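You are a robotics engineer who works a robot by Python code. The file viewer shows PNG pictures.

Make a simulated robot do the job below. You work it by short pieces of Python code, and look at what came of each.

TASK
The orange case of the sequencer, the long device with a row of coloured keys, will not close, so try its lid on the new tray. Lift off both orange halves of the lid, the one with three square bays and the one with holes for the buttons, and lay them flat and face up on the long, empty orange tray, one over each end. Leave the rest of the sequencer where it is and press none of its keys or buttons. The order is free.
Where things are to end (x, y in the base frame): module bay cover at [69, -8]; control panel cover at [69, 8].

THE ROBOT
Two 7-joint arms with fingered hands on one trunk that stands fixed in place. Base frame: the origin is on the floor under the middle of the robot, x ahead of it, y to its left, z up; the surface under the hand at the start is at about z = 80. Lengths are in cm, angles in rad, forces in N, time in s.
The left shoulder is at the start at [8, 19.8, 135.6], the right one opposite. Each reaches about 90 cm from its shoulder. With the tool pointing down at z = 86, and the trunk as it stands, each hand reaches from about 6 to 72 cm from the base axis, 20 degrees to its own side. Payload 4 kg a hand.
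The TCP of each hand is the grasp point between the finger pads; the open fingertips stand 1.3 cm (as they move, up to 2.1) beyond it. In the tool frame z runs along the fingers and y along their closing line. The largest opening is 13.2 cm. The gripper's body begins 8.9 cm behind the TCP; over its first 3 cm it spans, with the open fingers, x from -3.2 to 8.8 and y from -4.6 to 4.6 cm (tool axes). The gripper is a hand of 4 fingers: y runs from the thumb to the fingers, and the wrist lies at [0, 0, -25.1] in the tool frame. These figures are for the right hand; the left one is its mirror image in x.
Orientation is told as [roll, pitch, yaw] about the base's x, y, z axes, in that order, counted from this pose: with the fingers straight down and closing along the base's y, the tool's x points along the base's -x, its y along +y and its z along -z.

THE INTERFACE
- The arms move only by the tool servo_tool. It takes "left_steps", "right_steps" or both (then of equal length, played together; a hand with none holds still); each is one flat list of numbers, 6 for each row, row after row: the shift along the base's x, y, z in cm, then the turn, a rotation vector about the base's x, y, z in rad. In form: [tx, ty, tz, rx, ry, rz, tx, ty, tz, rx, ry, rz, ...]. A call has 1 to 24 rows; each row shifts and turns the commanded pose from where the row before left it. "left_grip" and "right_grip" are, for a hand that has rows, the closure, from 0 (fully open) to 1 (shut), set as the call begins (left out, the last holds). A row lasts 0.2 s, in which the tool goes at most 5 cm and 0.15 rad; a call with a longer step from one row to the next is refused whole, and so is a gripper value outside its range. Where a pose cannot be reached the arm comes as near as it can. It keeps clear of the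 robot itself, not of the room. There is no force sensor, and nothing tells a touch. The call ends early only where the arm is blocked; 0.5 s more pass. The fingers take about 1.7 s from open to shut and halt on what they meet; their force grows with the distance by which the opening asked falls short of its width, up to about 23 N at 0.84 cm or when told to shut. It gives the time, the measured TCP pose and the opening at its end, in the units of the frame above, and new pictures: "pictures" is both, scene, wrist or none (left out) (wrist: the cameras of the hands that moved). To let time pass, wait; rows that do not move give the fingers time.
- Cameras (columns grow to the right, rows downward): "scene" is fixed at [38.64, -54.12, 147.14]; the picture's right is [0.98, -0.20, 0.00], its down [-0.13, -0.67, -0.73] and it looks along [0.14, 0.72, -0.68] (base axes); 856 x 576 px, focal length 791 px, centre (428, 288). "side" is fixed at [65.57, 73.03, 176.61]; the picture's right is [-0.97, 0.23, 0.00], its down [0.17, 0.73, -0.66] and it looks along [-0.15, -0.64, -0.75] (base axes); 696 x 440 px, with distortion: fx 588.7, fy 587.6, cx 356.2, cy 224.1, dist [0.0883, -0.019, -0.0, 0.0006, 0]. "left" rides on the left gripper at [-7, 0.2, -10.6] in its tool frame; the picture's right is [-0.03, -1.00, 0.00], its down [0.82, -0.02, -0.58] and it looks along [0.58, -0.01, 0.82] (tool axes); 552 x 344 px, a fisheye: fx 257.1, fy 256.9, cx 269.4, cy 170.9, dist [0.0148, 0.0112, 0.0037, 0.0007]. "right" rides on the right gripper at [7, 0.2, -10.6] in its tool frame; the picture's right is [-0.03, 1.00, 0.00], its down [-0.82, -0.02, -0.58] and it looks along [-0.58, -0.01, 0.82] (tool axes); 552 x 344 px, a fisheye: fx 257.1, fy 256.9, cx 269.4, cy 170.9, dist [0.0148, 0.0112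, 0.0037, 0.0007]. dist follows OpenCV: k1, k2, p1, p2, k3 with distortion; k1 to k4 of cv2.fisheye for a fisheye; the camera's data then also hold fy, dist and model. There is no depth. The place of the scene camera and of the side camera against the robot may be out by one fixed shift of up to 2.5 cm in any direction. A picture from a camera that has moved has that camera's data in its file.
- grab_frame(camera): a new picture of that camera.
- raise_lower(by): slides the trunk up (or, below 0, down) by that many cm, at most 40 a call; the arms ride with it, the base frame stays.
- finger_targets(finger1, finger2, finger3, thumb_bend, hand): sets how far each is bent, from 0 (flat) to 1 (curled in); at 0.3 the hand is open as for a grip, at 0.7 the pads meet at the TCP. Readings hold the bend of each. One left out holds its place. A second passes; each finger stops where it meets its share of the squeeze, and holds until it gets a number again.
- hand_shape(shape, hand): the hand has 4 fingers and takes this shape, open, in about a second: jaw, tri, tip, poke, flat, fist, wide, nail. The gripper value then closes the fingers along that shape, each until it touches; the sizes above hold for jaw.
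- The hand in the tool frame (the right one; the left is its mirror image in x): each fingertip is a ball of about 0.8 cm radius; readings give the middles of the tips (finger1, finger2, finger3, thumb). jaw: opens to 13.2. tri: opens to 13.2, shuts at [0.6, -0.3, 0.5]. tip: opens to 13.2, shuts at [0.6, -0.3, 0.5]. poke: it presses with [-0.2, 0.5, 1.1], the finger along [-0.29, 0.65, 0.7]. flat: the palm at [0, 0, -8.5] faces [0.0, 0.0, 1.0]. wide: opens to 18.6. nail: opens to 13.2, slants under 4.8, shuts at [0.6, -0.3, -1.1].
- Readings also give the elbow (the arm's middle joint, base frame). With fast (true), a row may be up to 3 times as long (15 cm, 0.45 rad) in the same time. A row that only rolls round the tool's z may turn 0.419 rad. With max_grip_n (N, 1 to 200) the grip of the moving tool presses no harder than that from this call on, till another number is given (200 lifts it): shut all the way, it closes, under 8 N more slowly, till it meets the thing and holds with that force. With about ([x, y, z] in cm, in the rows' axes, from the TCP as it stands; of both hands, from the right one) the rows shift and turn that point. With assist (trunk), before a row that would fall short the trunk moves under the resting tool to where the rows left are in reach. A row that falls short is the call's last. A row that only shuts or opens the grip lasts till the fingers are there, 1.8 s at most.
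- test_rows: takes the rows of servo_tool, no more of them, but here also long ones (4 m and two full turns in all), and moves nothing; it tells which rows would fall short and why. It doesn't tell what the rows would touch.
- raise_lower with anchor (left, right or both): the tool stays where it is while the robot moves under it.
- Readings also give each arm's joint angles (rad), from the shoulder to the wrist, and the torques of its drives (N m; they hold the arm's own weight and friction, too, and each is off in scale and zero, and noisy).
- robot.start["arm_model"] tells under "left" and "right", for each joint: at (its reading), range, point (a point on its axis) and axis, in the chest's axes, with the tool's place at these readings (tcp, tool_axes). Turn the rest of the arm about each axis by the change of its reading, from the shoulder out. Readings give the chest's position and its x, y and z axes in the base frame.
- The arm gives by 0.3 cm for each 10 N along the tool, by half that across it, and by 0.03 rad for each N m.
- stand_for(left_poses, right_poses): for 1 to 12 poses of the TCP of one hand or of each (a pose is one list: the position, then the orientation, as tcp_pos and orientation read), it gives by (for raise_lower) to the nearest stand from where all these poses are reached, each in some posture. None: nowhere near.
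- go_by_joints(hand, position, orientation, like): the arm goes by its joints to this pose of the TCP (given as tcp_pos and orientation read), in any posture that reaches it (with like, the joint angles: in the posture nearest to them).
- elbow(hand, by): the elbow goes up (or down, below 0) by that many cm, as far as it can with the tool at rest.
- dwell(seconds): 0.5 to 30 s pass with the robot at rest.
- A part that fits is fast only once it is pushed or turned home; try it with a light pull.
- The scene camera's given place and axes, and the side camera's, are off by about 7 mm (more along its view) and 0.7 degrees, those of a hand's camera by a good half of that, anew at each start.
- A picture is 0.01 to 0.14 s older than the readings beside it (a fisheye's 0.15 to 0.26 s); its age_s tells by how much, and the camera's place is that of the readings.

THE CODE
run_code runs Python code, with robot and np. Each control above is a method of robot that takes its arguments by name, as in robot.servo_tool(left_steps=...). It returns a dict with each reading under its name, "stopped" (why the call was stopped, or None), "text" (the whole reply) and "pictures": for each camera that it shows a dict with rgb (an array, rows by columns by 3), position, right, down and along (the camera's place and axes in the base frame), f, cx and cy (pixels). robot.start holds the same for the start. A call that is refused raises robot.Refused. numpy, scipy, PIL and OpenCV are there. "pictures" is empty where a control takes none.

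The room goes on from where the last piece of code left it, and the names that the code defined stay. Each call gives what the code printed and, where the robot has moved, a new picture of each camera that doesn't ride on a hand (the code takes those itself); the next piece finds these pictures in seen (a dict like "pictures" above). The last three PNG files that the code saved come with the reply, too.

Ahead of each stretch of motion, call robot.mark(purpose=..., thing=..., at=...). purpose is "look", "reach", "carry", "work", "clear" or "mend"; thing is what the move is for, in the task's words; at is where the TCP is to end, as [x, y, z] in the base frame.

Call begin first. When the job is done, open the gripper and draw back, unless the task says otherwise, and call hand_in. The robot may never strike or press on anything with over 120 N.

Request:
begin()

```text
The code runs in /workdir/runs/start0.
t: 0.0
left_tcp_pos: [35.26, 16.34, 100.22]
left_orientation: [0.001, 0.001, -0.001]
left_width: 13.21
left_shape: jaw
left_bend: [0.3, 0.3, 0.3, 0.3]
left_fingertips: [[-1.84, 7.42, 0.44], [1.72, 7.37, 0.48], [1.87, -7.41, 0.5], [-1.81, -7.43, 0.53]]
left_joint angles: [-0.124, -1.037, 1.66, 1.393, 1.984, 2.71, -2.604]
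left_joint torques: [0.57, 3.9, 10.68, 5.79, -0.06, -0.03, -0.14]
left_elbow: [6.34, 20.18, 115.45]
right_tcp_pos: [34.87, -17.06, 101.47]
right_orientation: [0.001, 0.001, 0.001]
right_width: 13.2
right_shape: jaw
right_bend: [0.3, 0.3, 0.3, 0.3]
right_fingertips: [[1.86, 7.46, 0.52], [-1.87, 7.39, 0.51], [-1.77, -7.38, 0.56], [1.81, -7.43, 0.48]]
right_joint angles: [-0.099, -1.035, 1.66, 1.435, 1.848, 2.861, 0.377]
right_joint torques: [-0.1, 2.0, 7.64, 5.05, -0.09, 0.0, 0.02]
right_elbow: [6.45, -19.53, 115.57]
trunk travel left (down, up): [-76.5, 7.5]
chest position: [0.17, 0.0, 135.48]
chest axes: [[1.0, -0.0002, -0.0007], [0.0002, 1.0, 0.0], [0.0007, 0.0, 1.0]]
at 0 s; pictures: scene, side
```

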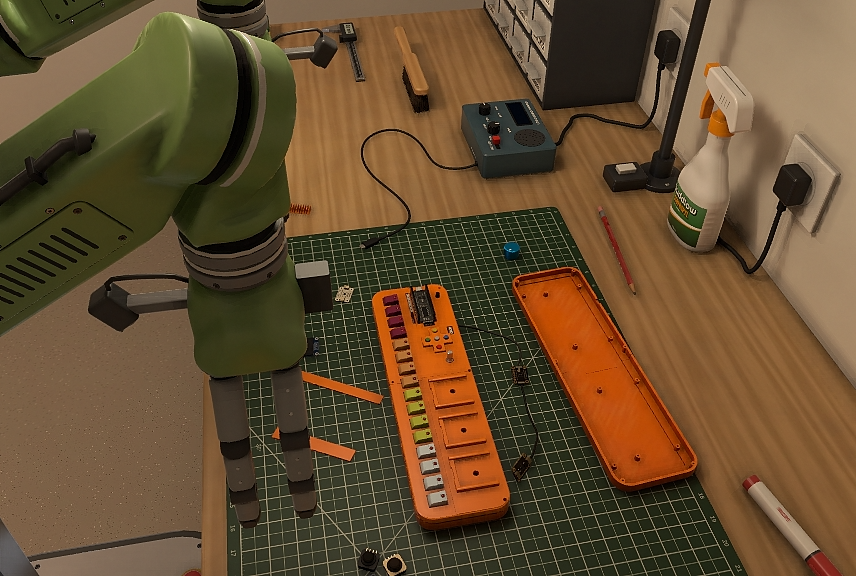

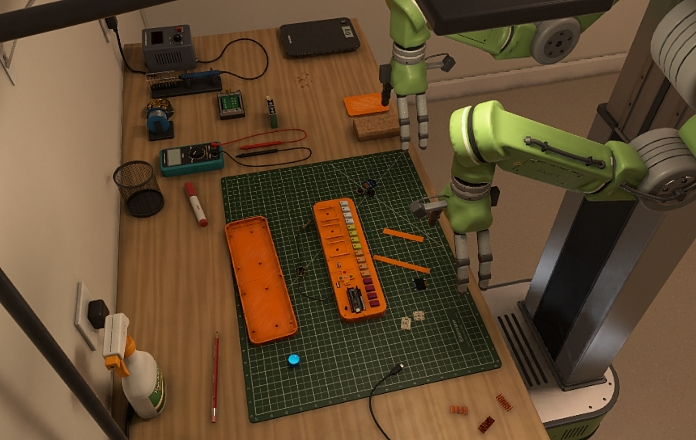

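```python
from PIL import Image
import cv2, json
print(robot.start.keys())
P0=robot.start['pictures']
for k,v in P0.items():
    print(k,{a:(b if a!='rgb' else b.shape) for a,b in v.items()})
def crop(p,box,s,name):
    im=Image.fromarray(p['rgb'] if isinstance(p,dict) else p).crop(box)
    im=im.resize((int(im.width*s),int(im.height*s)),Image.LANCZOS); im.save(name); return im
crop(P0['scene'],(350,250,720,550),4,'a.png')
crop(P0['side'],(210,180,420,360),6,'b.png')
print(json.dumps(robot.start['arm_model']))
```

```text
dict_keys(['stopped', 'text', 't', 'left_tcp_pos', 'left_orientation', 'left_width', 'left_shape', 'left_bend', 'left_fingertips', 'left_joint angles', 'left_joint torques', 'left_elbow', 'right_tcp_pos', 'right_orientation', 'right_width', 'right_shape', 'right_bend', 'right_fingertips', 'right_joint angles', 'right_joint torques', 'right_elbow', 'trunk travel left (down, up)', 'chest position', 'chest axes', 'pictures', 'arm_model'])
scene {'position': array([ 38.64, -54.12, 147.14]), 'right': array([ 0.9807, -0.1954,  0.    ]), 'down': array([-0.1337, -0.6712, -0.7291]), 'along': array([ 0.1425,  0.7151, -0.6844]), 'f': 791.3, 'cx': 428.0, 'cy': 288.0, 'age_s': 0.076, 'rgb': (576, 856, 3)}
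right {'position': array([ 27.83, -16.95, 112.24]), 'right': array([ 2.590e-02,  9.997e-01, -7.000e-04]), 'down': array([ 0.8166, -0.0207,  0.5769]), 'along': array([ 0.5767, -0.0155, -0.8168]), 'f': 257.1, 'cx': 269.4, 'cy': 170.9, 'fy': 256.9, 'dist': array([0.0148, 0.0112, 0.0037, 0.0007]), 'model': 'fisheye', 'age_s': 0.225, 'rgb': (344, 552, 3)}
left {'position': array([ 42.15,  16.44, 110.86]), 'right': array([ 2.340e-02, -9.997e-01,  8.000e-04]), 'down': array([-0.8158, -0.0186,  0.5781]), 'along': array([-0.5779, -0.0142, -0.816 ]), 'f': 257.1, 'cx': 269.4, 'cy': 170.9, 'fy': 256.9, 'dist': array([0.0148, 0.0112, 0.0037, 0.0007]), 'model': 'fisheye', 'age_s': 0.228, 'rgb': (344, 552, 3)}
side {'position': array([ 65.57,  73.03, 176.61]), 'right': array([-0.9725,  0.233 ,  0.    ]), 'down': array([ 0.1745,  0.7282, -0.6628]), 'along': array([-0.1545, -0.6445, -0.7488]), 'f': 588.7, 'cx': 356.2, 'cy': 224.1, 'fy': 587.6, 'dist': array([ 0.0883, -0.019 , -0.    ,  0.0006,  0.    ]), 'model': 'radial', 'age_s': 0.089, 'rgb': (440, 696, 3)}
{"left": {"at": [-0.12462, -1.03673, 1.65998, 1.39312, 1.98374, 2.70997, -2.60421], "range": [[-1.8675, 1.8675], [-1.15192, 2.16421], [-0.45379, 1.65806], [0.03491, 2.56563], [-2.86234, 2.86234], [-2.86234, 2.86234], [-3.00197, 3.00197]], "point": [[7.9, 19.75, 10.02], [7.9, 19.75, 0.02], [-6.43, 21.55, -8.54], [6.2, 19.97, -20.06], [16.49, 18.68, -19.1], [35.06, 16.36, -10.14], [35.06, 16.36, -17.14]], "axis": [[-0.0007, 0.0, 1.0], [-0.1242, -0.9923, -0.0001], [-0.1242, -0.9923, -0.0001], [-0.1242, -0.9923, -0.0001], [-0.8951, 0.1121, -0.4316], [-0.7442, 0.4434, 0.4996], [-0.0008, 0.0, 1.0]], "slides": [false, false, false, false, false, false, false], "tcp": [35.08, 16.36, -35.28], "tool_axes": [[-1.0, 0.0001, -0.0008], [0.0001,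 1.0, 0.0], [0.0008, 0.0, -1.0]]}, "right": {"at": [-0.10018, -1.03428, 1.65998, 1.43484, 1.84761, 2.86007, 0.37664], "range": [[-1.8675, 1.8675], [-1.15192, 2.16421], [-0.45379, 1.65806], [0.03491, 2.56563], [-2.86234, 2.86234], [-2.86234, 2.86234], [-3.00197, 3.00197]], "point": [[7.9, -19.75, 10.02], [7.9, -19.75, 0.02], [-6.45, -21.2, -8.58], [6.25, -19.92, -20.07], [16.51, -18.89, -18.65], [34.72, -17.06, -8.87], [34.73, -17.05, -15.87]], "axis": [[0.0007, 0.0, -1.0], [0.1, -0.995, 0.0001], [0.1, -0.995, 0.0001], [0.1, -0.995, 0.0001], [0.8776, 0.0882, 0.4711], [0.8058, 0.3187, -0.4991], [0.0011, 0.0006, -1.0]], "slides": [false, false, false, false, false, false, false], "tcp": [34.75, -17.04, -34.01], "tool_axes": [[-1.0, 0.0001, -0.0011], [0.0001, 1.0, 0.0005], [0.0011, 0.0006, -1.0]]}}
at 0 s; pictures: a.png, b.png
```

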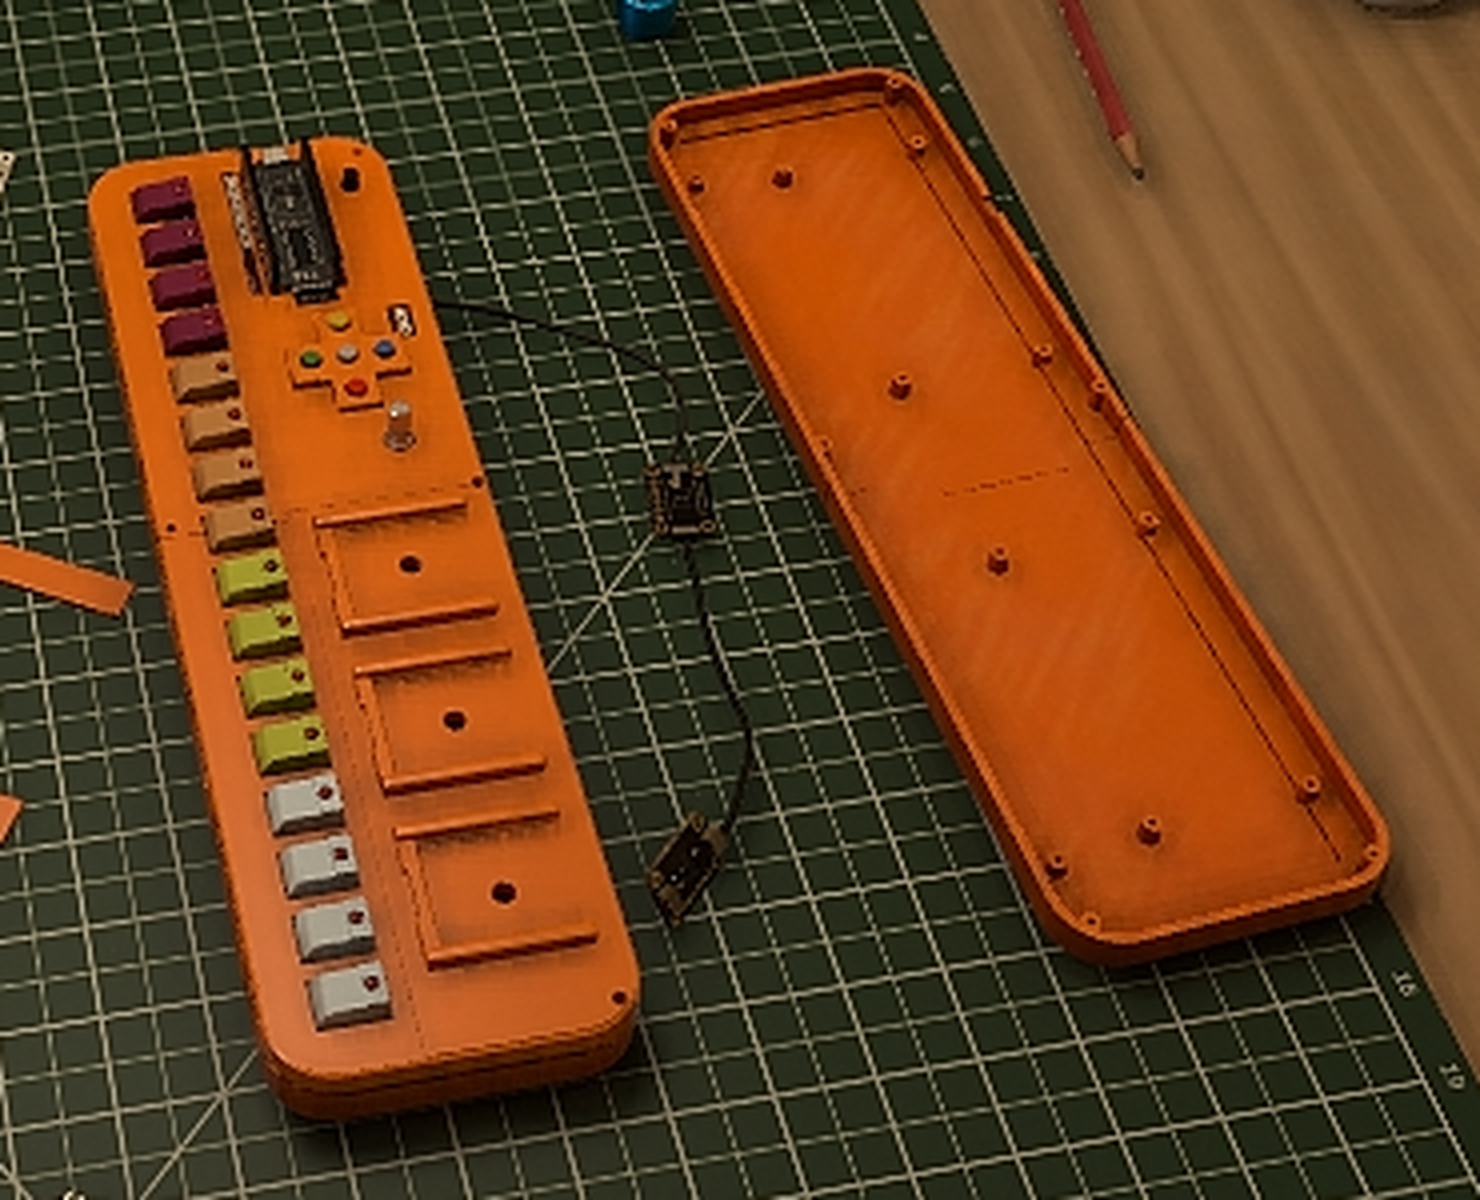

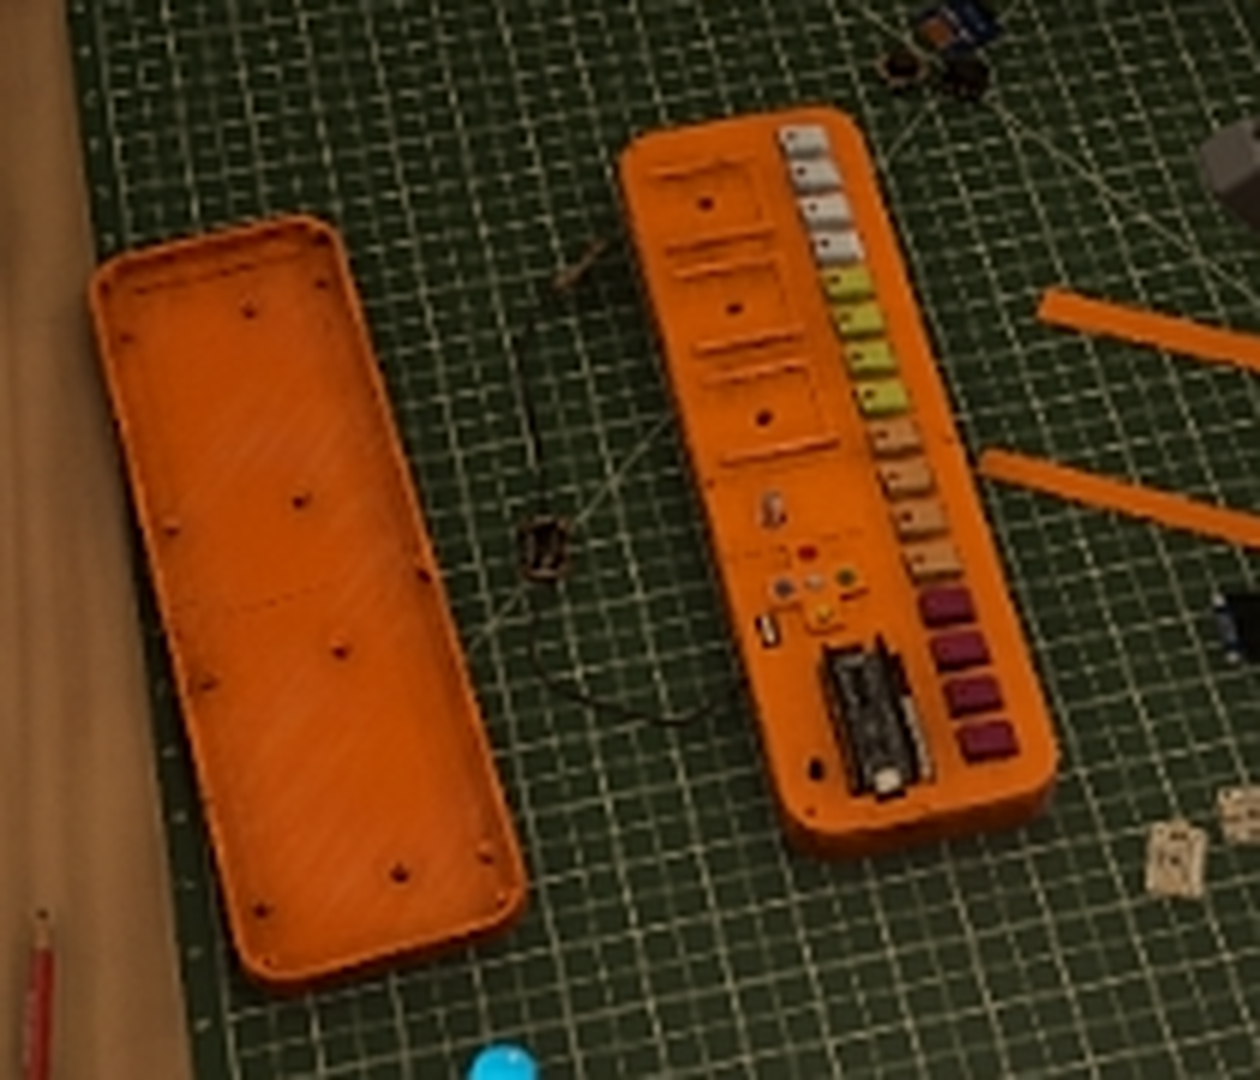

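```python
def grab(cam,n=1):
    ims=[]
    for i in range(n):
        r=robot.grab_frame(camera=cam)
        p=r['pictures'][cam]; ims.append(p['rgb'].astype(float))
    p=dict(p); p['rgb']=np.clip(np.mean(ims,0),0,255).astype(np.uint8); return p
S=grab('scene',6); D=grab('side',6)
R0=grab('right',4)
crop(R0,(0,0,552,344),2.5,'a.png')
crop(S,(360,275,480,410),10,'b.png')
crop(S,(390,400,520,540),10,'c.png')
```

```text
at 0 s; pictures: a.png, b.png, c.png
```

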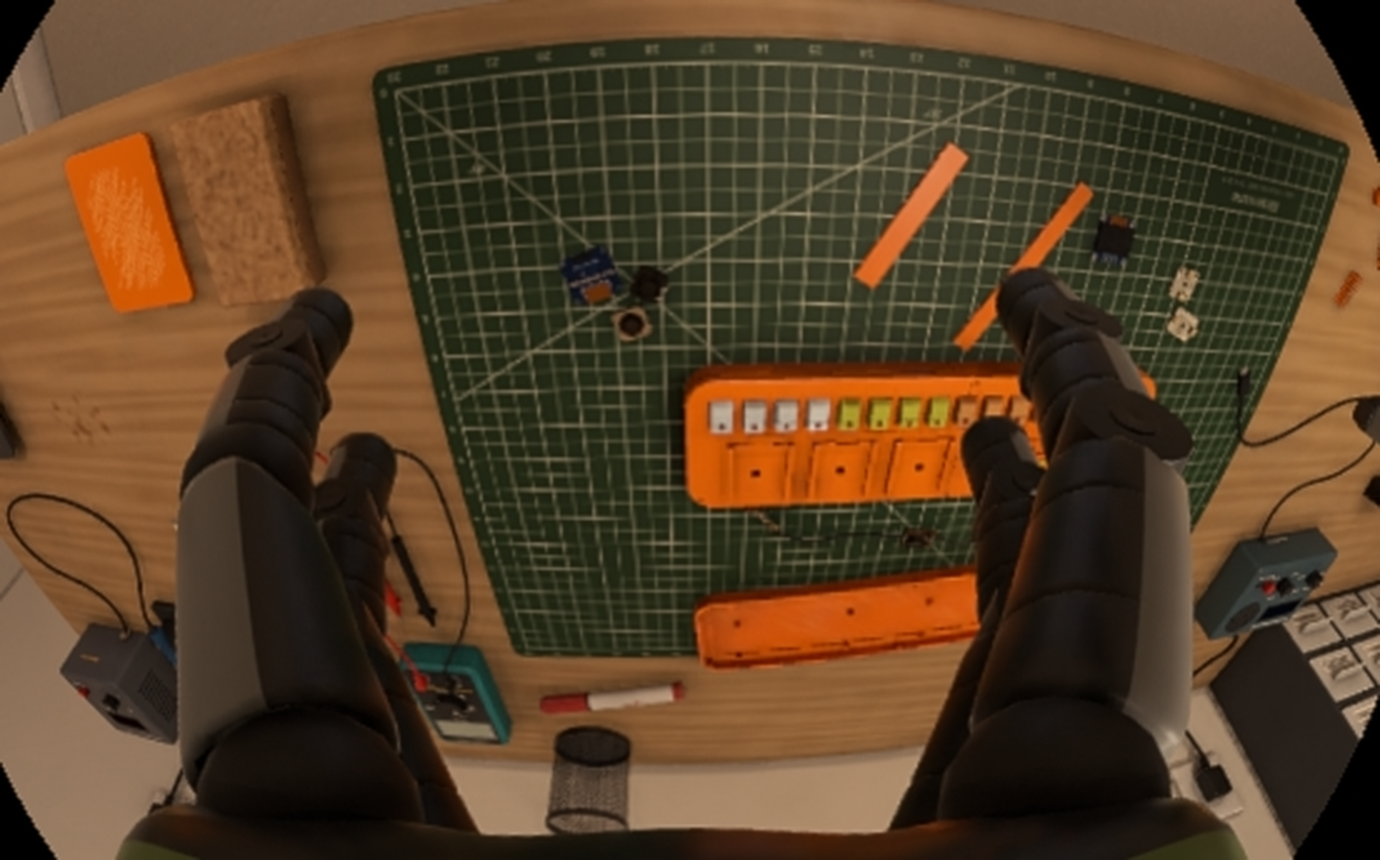

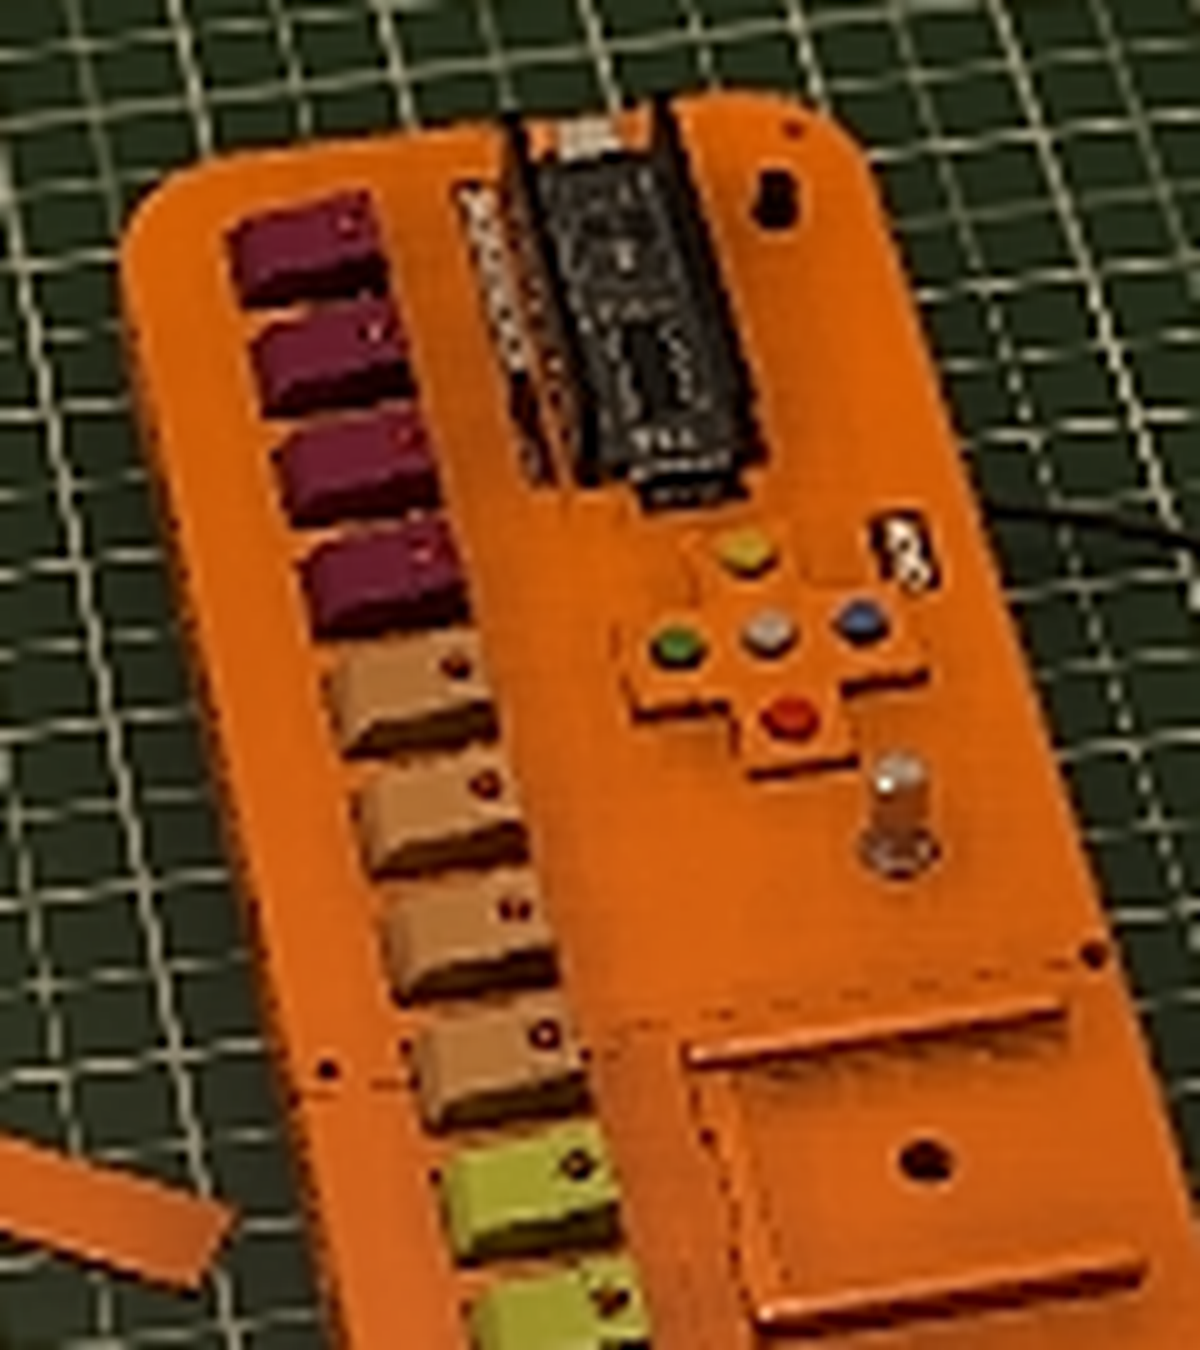

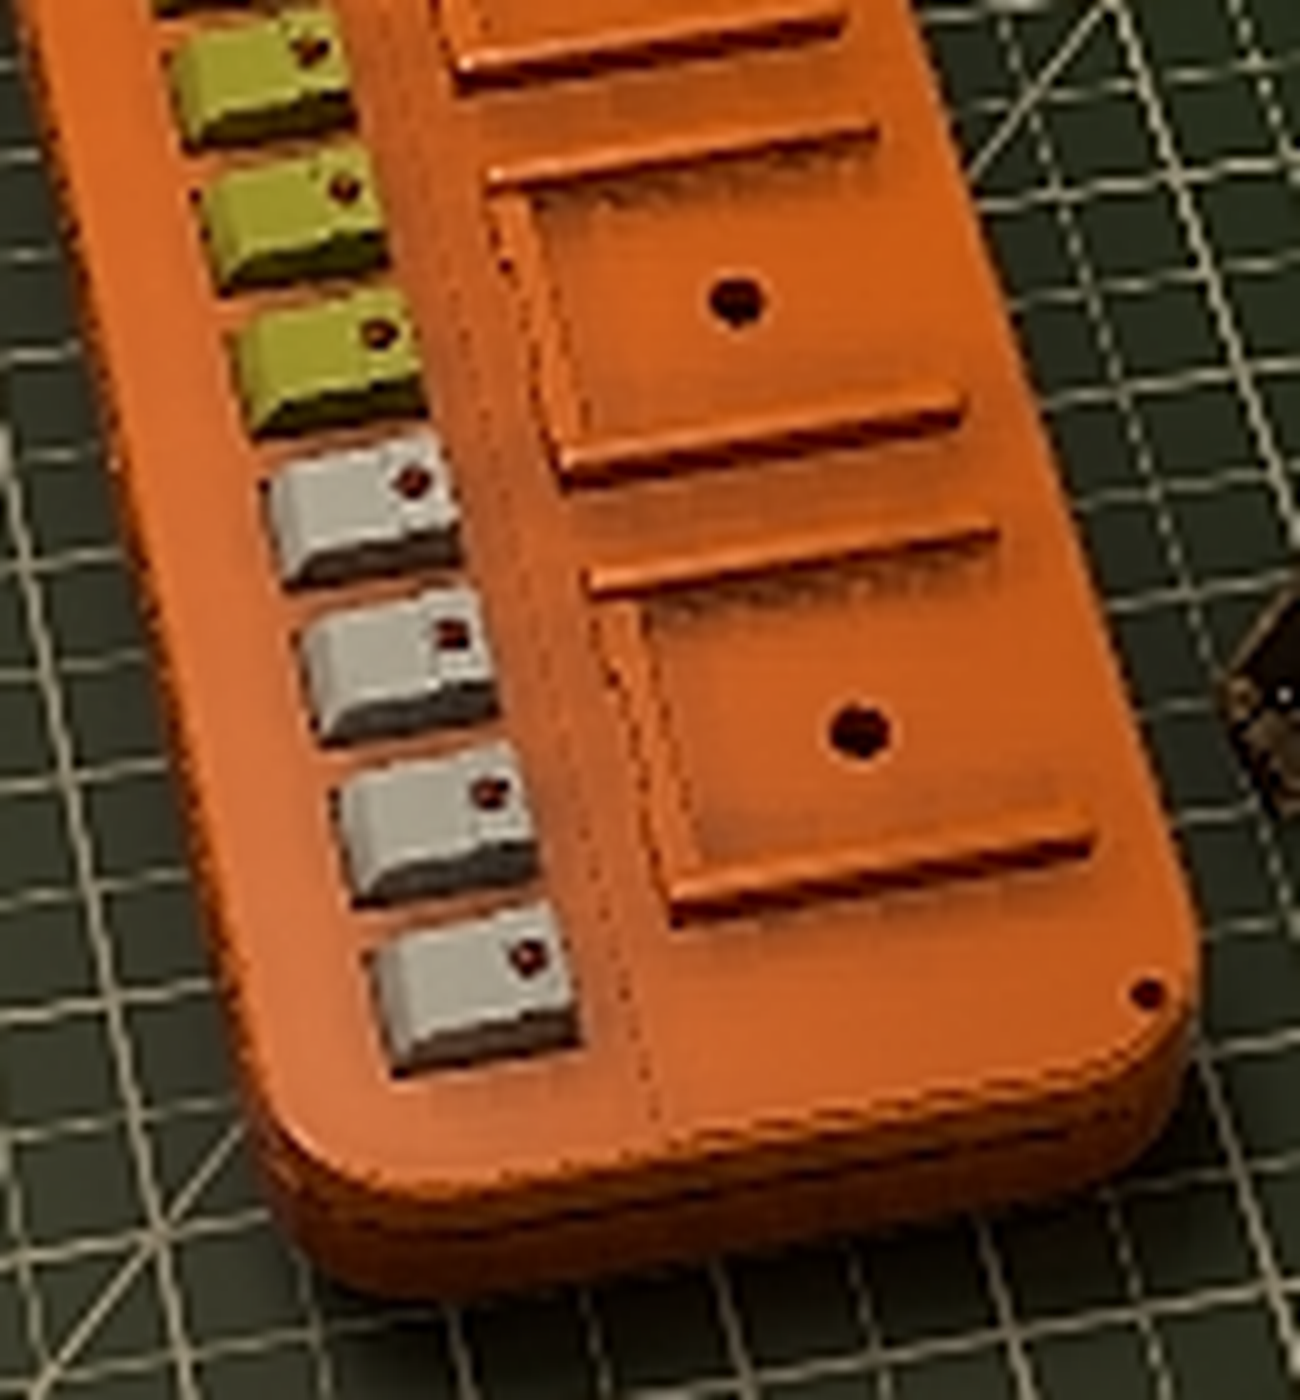

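```python
from scipy.optimize import least_squares
from scipy.spatial.transform import Rotation as Rot
def camR(p): return np.array([p['right'],p['down'],p['along']],float)
def proj(p,X):
    X=np.atleast_2d(np.array(X,float)); c=(X-p['position'])@camR(p).T
    x=c[:,0]/c[:,2]; y=c[:,1]/c[:,2]; m=p.get('model'); fy=p.get('fy',p['f'])
    if m=='fisheye':
        r=np.hypot(c[:,0],c[:,1]); th=np.arctan2(r,c[:,2]); k=p['dist']
        td=th*(1+k[0]*th**2+k[1]*th**4+k[2]*th**6+k[3]*th**8)
        x=c[:,0]/np.maximum(r,1e-9)*td; y=c[:,1]/np.maximum(r,1e-9)*td
    elif m=='radial':
        k1,k2,p1,p2,k3=p['dist']; r2=x*x+y*y; s=1+k1*r2+k2*r2**2+k3*r2**3
        x,y=x*s+2*p1*x*y+p2*(r2+2*x*x), y*s+p1*(r2+2*y*y)+2*p2*x*y
    return np.stack([p['f']*x+p['cx'],fy*y+p['cy']],1)
def ray(p,uv):
    uv=np.array(uv,float).reshape(-1,1,2); K=np.array([[p['f'],0,p['cx']],[0,p.get('fy',p['f']),p['cy']],[0,0,1]])
    m=p.get('model')
    if m=='fisheye': n=cv2.fisheye.undistortPoints(uv,K,np.array(p['dist'],float))
    elif m=='radial': n=cv2.undistortPoints(uv,K,np.array(p['dist'],float))
    else: n=cv2.undistortPoints(uv,K,np.zeros(5))
    n=n.reshape(-1,2); d=np.c_[n,np.ones(len(n))]@camR(p); return d/np.linalg.norm(d,axis=1,keepdims=True)
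def onz(p,uv,z):
    d=ray(p,uv); t=(z-p['position'][2])/d[:,2]; return p['position']+d*t[:,None]
def tri(obs):
    A=np.zeros((3,3));b=np.zeros(3)
    for p,uv in obs:
        d=ray(p,uv)[0]; M=np.eye(3)-np.outer(d,d); A+=M; b+=M@p['position']
    X=np.linalg.solve(A,b); return X,[np.round(proj(p,X)[0]-uv,1) for p,uv in obs]
def ortho(p,z,x0,x1,y0,y1,s=30):
    # picture: up = +x, left = +y
    xs=x1-(np.arange(int((x1-x0)*s))+.5)/s; ys=y1-(np.arange(int((y1-y0)*s))+.5)/s
    XX,YY=np.meshgrid(xs,ys,indexing='ij'); uv=proj(p,np.c_[XX.ravel(),YY.ravel(),np.full(XX.size,z)])
    return cv2.remap(p['rgb'],uv[:,0].reshape(XX.shape).astype('f4'),uv[:,1].reshape(XX.shape).astype('f4'),cv2.INTER_CUBIC)
np.set_printoptions(precision=2,suppress=True,linewidth=160)
sc=lambda u,v:(350+u/4-.5,250+v/4-.5)
sd=lambda u,v:(210+u/6-.5,180+v/6-.5)
rr=lambda u,v:(u/2.5-.5,v/2.5-.5)
for n,a,b,c in [('bay1',(504,891),(706,204),(756,473)),('bay2',(455,720),(735,308),(840,470)),('bay3',(410,565),(765,418),(919,467)),('red',(356,386),(808,552),None),('green',(311,358),(848,577),None),('post1',(1149,826),(250,310),(737,623)),('post2',(998,558),(300,498),(850,611)),('post3',(900,382),(340,649),(929,601)),('post4',(783,175),(400,872),None)]:
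    print(n,tri([(S,sc(*a)),(D,sd(*b))]), tri([(S,sc(*a)),(R0,rr(*c))]) if c else '', tri([(D,sd(*b)),(R0,rr(*c))])[0] if c else '')
Image.fromarray(np.vstack([ortho(S,80,28,80,-32,34,13),ortho(D,80,28,80,-32,34,13)])).save('a.png')
Image.fromarray(ortho(R0,80,28,80,-32,34,13)).save('b.png')
L0=grab('left',4); crop(L0,(0,0,552,344),2.5,'c.png')
```

```text
bay1 (array([ 51.55, -12.6 ,  82.32]), [array([-0.1, -0. ]), array([-0.,  0.])]) (array([ 51.51, -12.95,  83.15]), [array([ 0.7, -1.9]), array([-0.8, -0.9])]) [ 51.77 -12.59  82.67]
bay2 (array([51.55, -7.47, 82.32]), [array([-0., -0.]), array([0., 0.])]) (array([51.47, -7.91, 83.18]), [array([ 0.5, -1.6]), array([-0.8, -0.7])]) [51.77 -7.46 82.63]
bay3 (array([51.55, -2.35, 82.29]), [array([ 0.2, -0. ]), array([0.1, 0. ])]) (array([51.42, -2.91, 83.23]), [array([ 0.3, -1.5]), array([-0.7, -0.6])]) [51.8  -2.34 82.59]
red (array([51.41,  3.86, 82.64]), [array([ 0.3, -0. ]), array([0.2, 0. ])])  
green (array([50.38,  5.16, 82.62]), [array([ 0.1, -0. ]), array([0.1, 0. ])])  
post1 (array([ 68.19, -12.84,  80.65]), [array([ 0.1, -0. ]), array([0.1, 0. ])]) (array([ 67.84, -13.3 ,  81.62]), [array([ 0.3, -1.4]), array([-0.5, -0.5])]) [ 68.36 -12.92  81.01]
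post2 (array([67.51, -3.91, 80.66]), [array([ 0.2, -0.1]), array([0.2, 0. ])]) (array([67.18, -4.43, 81.52]), [array([ 0.1, -1.1]), array([-0.4, -0.3])]) [67.7  -3.97 80.95]
post3 (array([67.02,  2.72, 80.71]), [array([ 0.3, -0.1]), array([0.2, 0. ])]) (array([66.65,  2.08, 81.57]), [array([ 0. , -0.7]), array([-0.3, -0.2])]) [67.21  2.64 80.94]
post4 (array([66.33, 11.63, 80.67]), [array([ 0.2, -0. ]), array([0.1, 0. ])])
at 0 s; pictures: a.png, b.png, c.png
```

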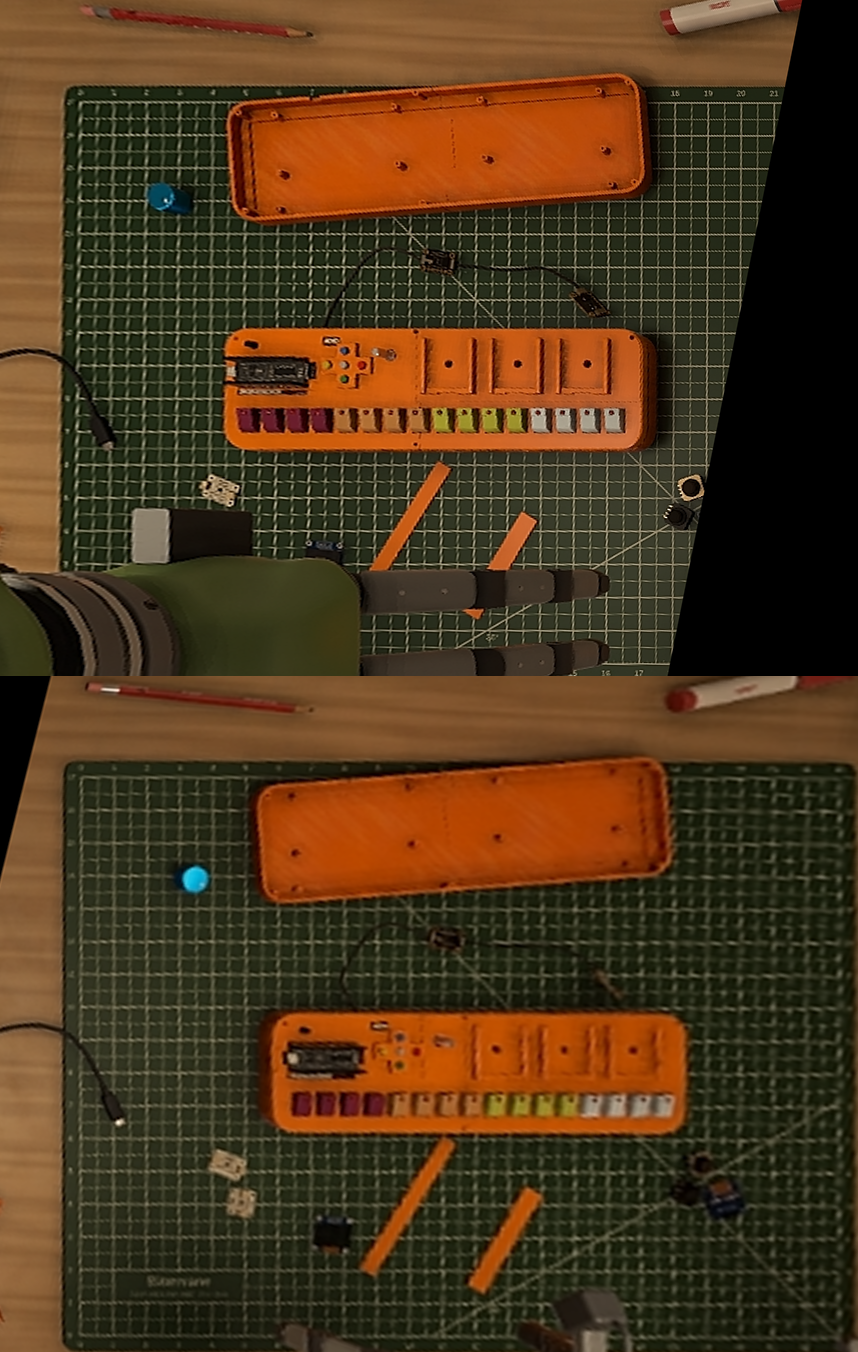

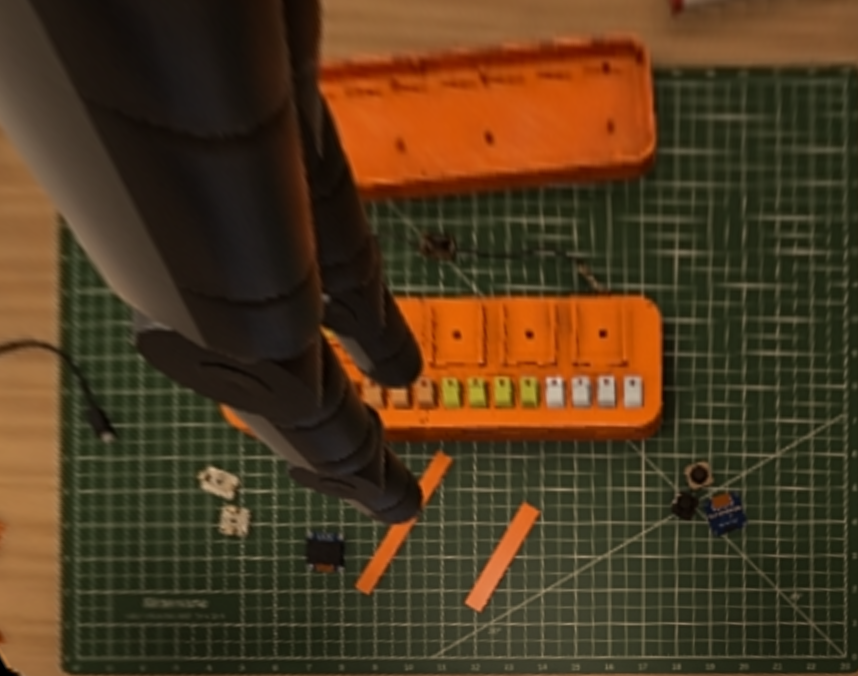

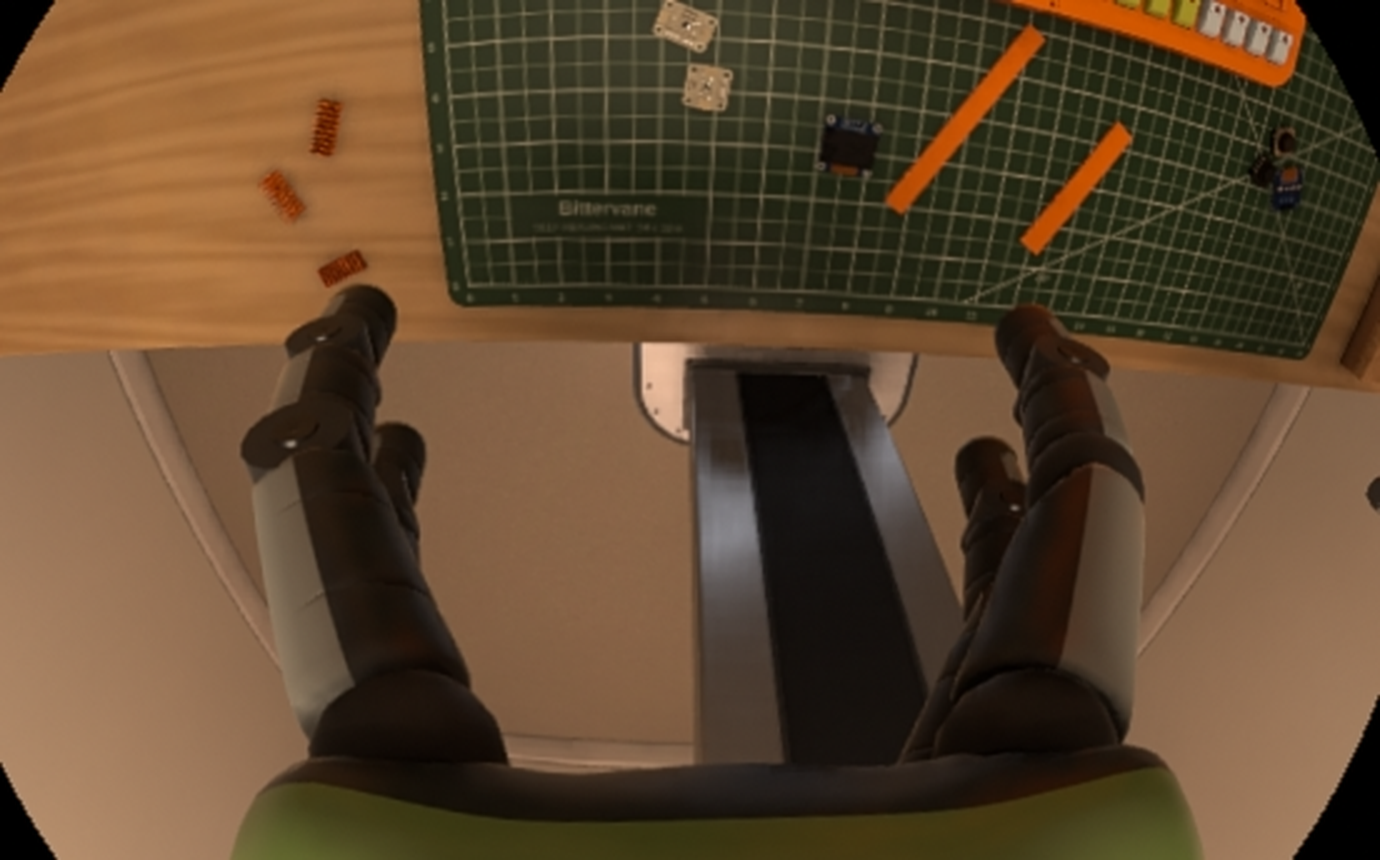

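```python
from scipy.ndimage import map_coordinates
# mat frame M: nominal origin at grid (0,0); X along +x (0..17in), Y along +y (0..-23in), plane z=0.
O=np.array([29.15,27.9,80.0])
def withpose(p,dv):
    q=dict(p); Rm=Rot.from_rotvec(dv[3:]).as_matrix()
    q['position']=np.array(p['position'])+dv[:3]
    for k in('right','down','along'): q[k]=Rm@np.array(p[k])
    return q
def orthon(p):
    q=dict(p); U,_,V=np.linalg.svd(camR(p)); R=U@V; q['right'],q['down'],q['along']=R; return q
g=1.27
pts=[];nrm=[]
for i in range(35):
    for j in range(46):
        pts.append([i*g,-(j+.5)*g,0]);nrm.append([1,0,0])
for i in range(34):
    for j in range(47):
        pts.append([(i+.5)*g,-j*g,0]);nrm.append([0,1,0])
GP=np.array(pts)+O; GN=np.array(nrm,float); GT=np.c_[GN[:,1],GN[:,0],GN[:,2]]
def gridobs(p,minpx=5,w=0.55):
    im=p['rgb'].astype(float); H,W,_=im.shape
    ts=np.linspace(-w,w,23)
    prof=np.zeros((len(GP),23,3)); ok=np.ones(len(GP),bool)
    ok&=((GP-p['position'])@p['along'])>2
    for a in(-.25,0,.25):
        uv=proj(p,(GP[:,None]+GN[:,None]*ts[None,:,None]+a*GT[:,None]).reshape(-1,3)).reshape(len(GP),23,2)
        ok&=(uv[...,0].min(1)>2)&(uv[...,0].max(1)<W-3)&(uv[...,1].min(1)>2)&(uv[...,1].max(1)<H-3)
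        for c in range(3): prof[...,c]+=map_coordinates(im[...,c],[uv[...,1],uv[...,0]],order=1)/3
    t=proj(p,GP+.1*GT)-proj(p,GP); t/=np.linalg.norm(t,axis=1,keepdims=True); n=np.c_[-t[:,1],t[:,0]]
    ppc=np.abs(((proj(p,GP+.1*GN)-proj(p,GP))*n).sum(1))*10
    ok&=ppc*g>minpx
    ok&=(prof[...,1]-prof[...,0]>-8).all(1)&((prof[...,1]-prof[...,2]).min(1)>5)
    G=prof[...,1]; lo=G.min(1); hi=G.max(1); k=G.argmax(1)
    ok&=(hi-lo>12)&(k>2)&(k<20)&(lo<90)
    wt=np.clip(G-(lo+.5*(hi-lo))[:,None],0,None); ok&=(wt[:,0]==0)&(wt[:,-1]==0)
    off=(wt*ts).sum(1)/np.maximum(wt.sum(1),1e-6)
    uv=proj(p,GP+GN*off[:,None])
    return GP[ok],uv[ok],n[ok]
def fitgrid(p,init=None,it=6,verbose=True,prior=1e-3):
    p=orthon(p); dv=np.zeros(6) if init is None else np.array(init,float); d0=dv.copy()
    for _ in range(it):
        X,uv,n=gridobs(withpose(p,dv))
        f=lambda d:np.r_[((proj(withpose(p,d),X)-uv)*n).sum(1),prior*(d-d0)]
        r=least_squares(f,dv,loss='soft_l1',f_scale=.3,x_scale=[1,1,1,.01,.01,.01]); dv=r.x
    if verbose: print(len(X),'med',np.median(np.abs(r.fun)).round(3),'dv',dv[:3],dv[3:]*57.3)
    return withpose(p,dv),dv
def initpose(p,XY,uv):
    p=orthon(p);X=np.array([[a*2.54,-b*2.54,0] for a,b in XY])+O
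    f=lambda d:np.r_[(proj(withpose(p,d),X)-uv).ravel(),d[:3]*.5,d[3:]*50]
    r=least_squares(f,np.zeros(6)); print('init',r.fun[:-6]); return r.x
Sm,dS=fitgrid(S); Dm,dD=fitgrid(D)
iR=initpose(R0,[(0,23),(0,11),(0,0),(17,23),(7.35,23)][:4],np.array([rr(395,92),rr(1022,85),rr(1336,155),rr(522,648)]))
Rm0,dR=fitgrid(R0,iR)
iL=initpose(L0,[(0,0),(0,11),(0,23)],np.array([rr(467,289),rr(972,301),rr(1300,345)]))
Lm0,dL=fitgrid(L0,iL)
def drawgrid(im,x0,x1,y0,y1,s):
    im=im.copy()
    for i in range(0,18):
        for j in range(0,24):
            cv2.circle(im,(int((y1-(O[1]-j*2.54))*s),int((x1-(O[0]+i*2.54))*s)),1,(255,0,255),-1)
    return im
b=(26,76,-33,31,12)
Image.fromarray(np.vstack([np.hstack([drawgrid(ortho(p,80,*b),*b) for p in ps]) for ps in((Sm,Dm),(Rm0,Lm0))])).save('a.png')
```

```text
1355 med 0.061 dv [-0.34  0.15 -0.07] [-0.11 -0.48  0.04]
1444 med 0.084 dv [ 0.01 -0.02  0.79] [0.26 0.   0.12]
init [-0.67 -1.38 -1.75 -0.56  0.41  1.98  2.64  0.67]
1247 med 0.121 dv [-0.18 -0.01 -0.6 ] [ 0.44  0.13 -0.07]
init [-0.06 -0.5  -0.03  1.01  0.06 -0.65]
790 med 0.085 dv [0.11 0.44 0.37] [0.55 0.1  0.05]
at 0 s; pictures: a.png
```

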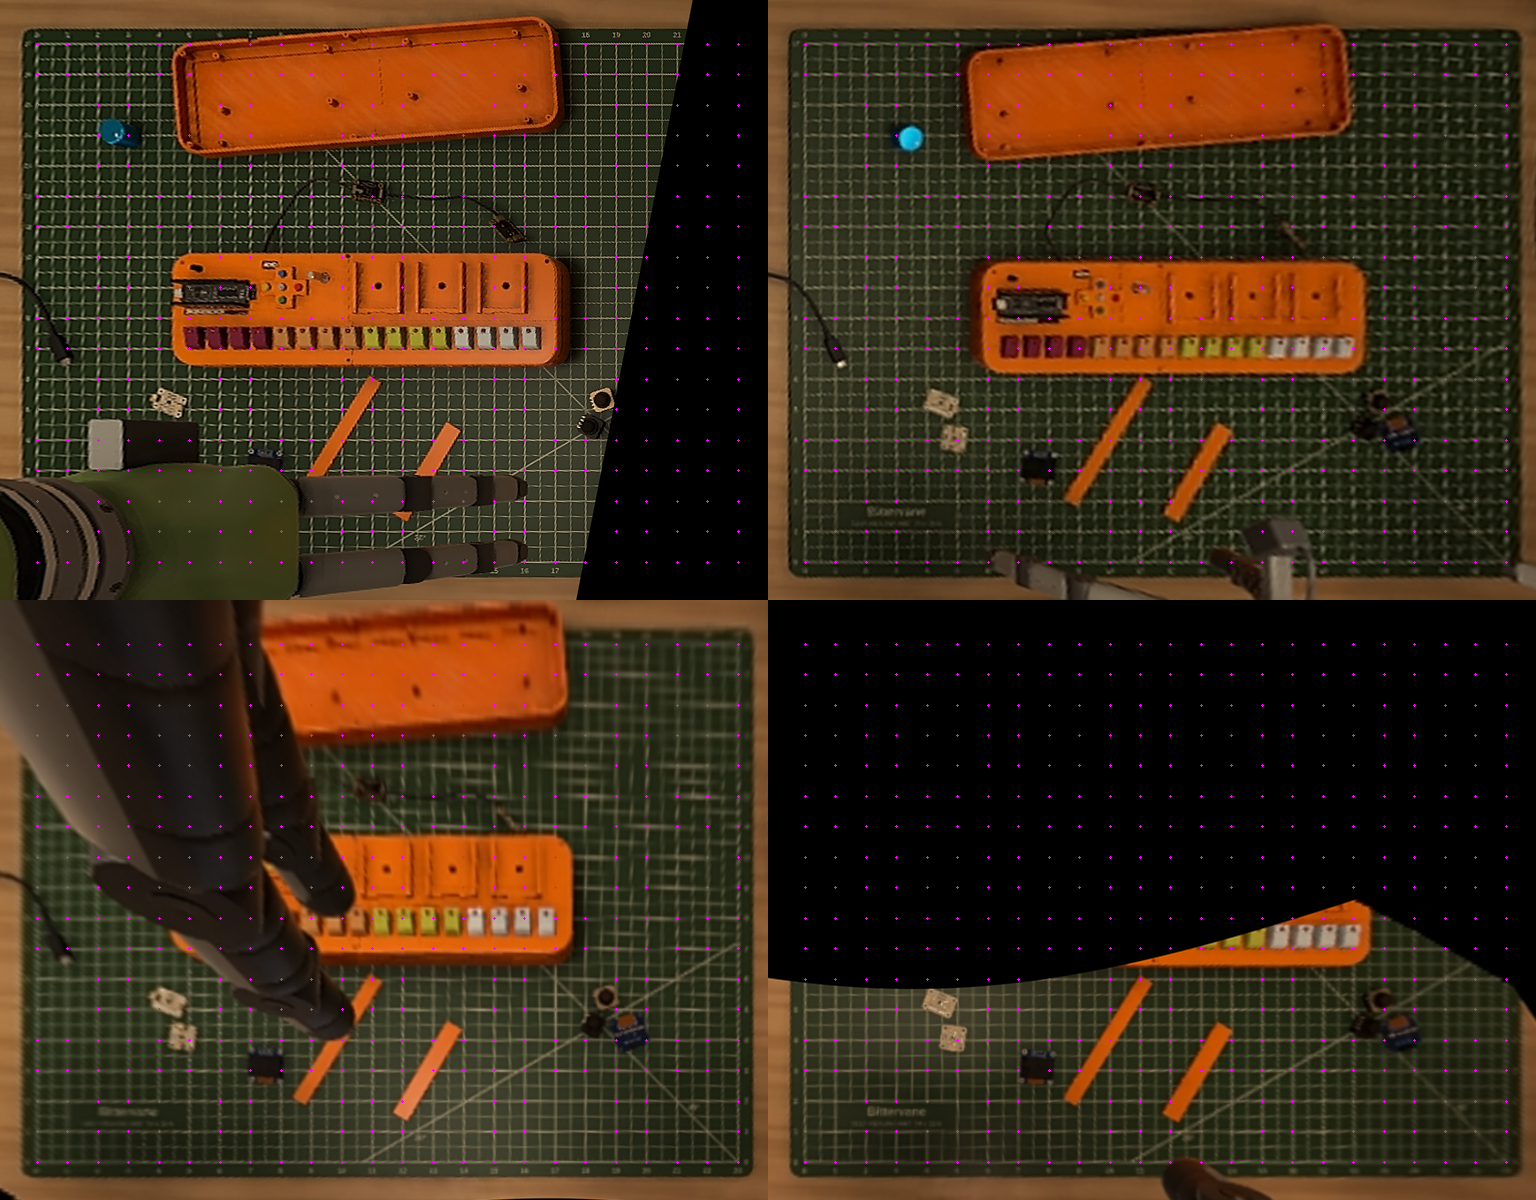

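```python
for n,a,b,c in [('bay1',(504,891),(706,204),(756,473)),('bay2',(455,720),(735,308),(840,470)),('bay3',(410,565),(765,418),(919,467)),('red',(356,386),(808,552),None),('green',(311,358),(848,577),None),('post1',(1149,826),(250,310),(737,623)),('post2',(998,558),(300,498),(850,611)),('post3',(900,382),(340,649),(929,601)),('post4',(783,175),(400,872),None),('screw mid',(477,483),(710,484),None),('screw mid2',(171,528),(947,439),None),('screw3',(358,152),(811,811),None),('shaft',(400,410),(772,510),None)]:
    print(n,tri([(Sm,sc(*a)),(Dm,sd(*b))]), tri([(Sm,sc(*a)),(Rm0,rr(*c))]) if c else '')
def ticks(im,x0,x1,y0,y1,s,step=1):
    im=np.ascontiguousarray(im)
    for x in np.arange(np.ceil(x0),x1,step):
        v=int((x1-x)*s); cv2.line(im,(0,v),(12,v),(0,255,255),1); cv2.putText(im,'%d'%x,(14,v+4),0,.4,(0,255,255),1)
    for y in np.arange(np.ceil(y0),y1,step):
        u=int((y1-y)*s); cv2.line(im,(u,0),(u,10),(0,255,255),1); cv2.putText(im,'%d'%y,(u-8,22),0,.4,(0,255,255),1)
    return im
def O2(p,z,*b): return ticks(ortho(p,z,*b),*b)
b=(43,57,-20,18,40)
Image.fromarray(np.vstack([O2(p,82.7,*b) for p in (Sm,Dm,Rm0)])).save('a.png')
b=(61,76,-20,18,40)
Image.fromarray(np.vstack([O2(p,81.7,*b) for p in (Sm,Dm,Rm0)])).save('b.png')
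```

```text
bay1 (array([ 51.69, -12.58,  82.32]), [array([-0.3,  0. ]), array([-0.1, -0. ])]) (array([ 51.71, -12.58,  82.25]), [array([-0.1,  0.3]), array([0.2, 0.2])])
bay2 (array([51.68, -7.46, 82.31]), [array([-0.3, -0. ]), array([-0.1, -0. ])]) (array([51.7 , -7.45, 82.25]), [array([-0.1,  0.3]), array([0.2, 0.2])])
bay3 (array([51.68, -2.34, 82.27]), [array([-0.1, -0. ]), array([-0., -0.])]) (array([51.68, -2.36, 82.27]), [array([-0. ,  0.2]), array([0.1, 0.1])])
red (array([51.53,  3.87, 82.61]), [array([0., 0.]), array([ 0., -0.])]) 
green (array([50.49,  5.16, 82.59]), [array([-0.3, -0. ]), array([-0.1,  0. ])]) 
post1 (array([ 68.39, -12.75,  80.68]), [array([-0.,  0.]), array([-0., -0.])]) (array([ 68.31, -12.89,  80.66]), [array([-0.3,  1.3]), array([0.5, 0.5])])
post2 (array([67.7 , -3.83, 80.68]), [array([ 0.1, -0. ]), array([0.1, 0. ])]) (array([67.67, -3.88, 80.57]), [array([-0.1,  1.1]), array([0.5, 0.4])])
post3 (array([67.2 ,  2.81, 80.72]), [array([ 0.1, -0. ]), array([0.1, 0. ])]) (array([67.16,  2.73, 80.62]), [array([-0. ,  1.1]), array([0.5, 0.4])])
post4 (array([66.49, 11.71, 80.66]), [array([-0.,  0.]), array([-0., -0.])]) 
screw mid (array([54.08,  0.07, 82.29]), [array([ 0.1, -0. ]), array([0.1, 0. ])]) 
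screw mid2 (array([45.75,  0.04, 82.31]), [array([0.3, 0. ]), array([ 0.2, -0. ])]) 
screw3 (array([53.59, 13.5 , 82.22]), [array([-0.1, -0. ]), array([-0.1,  0. ])]) 
shaft (array([52.4 ,  2.28, 83.16]), [array([-0., -0.]), array([-0., -0.])])
at 0 s; pictures: a.png, b.png
```

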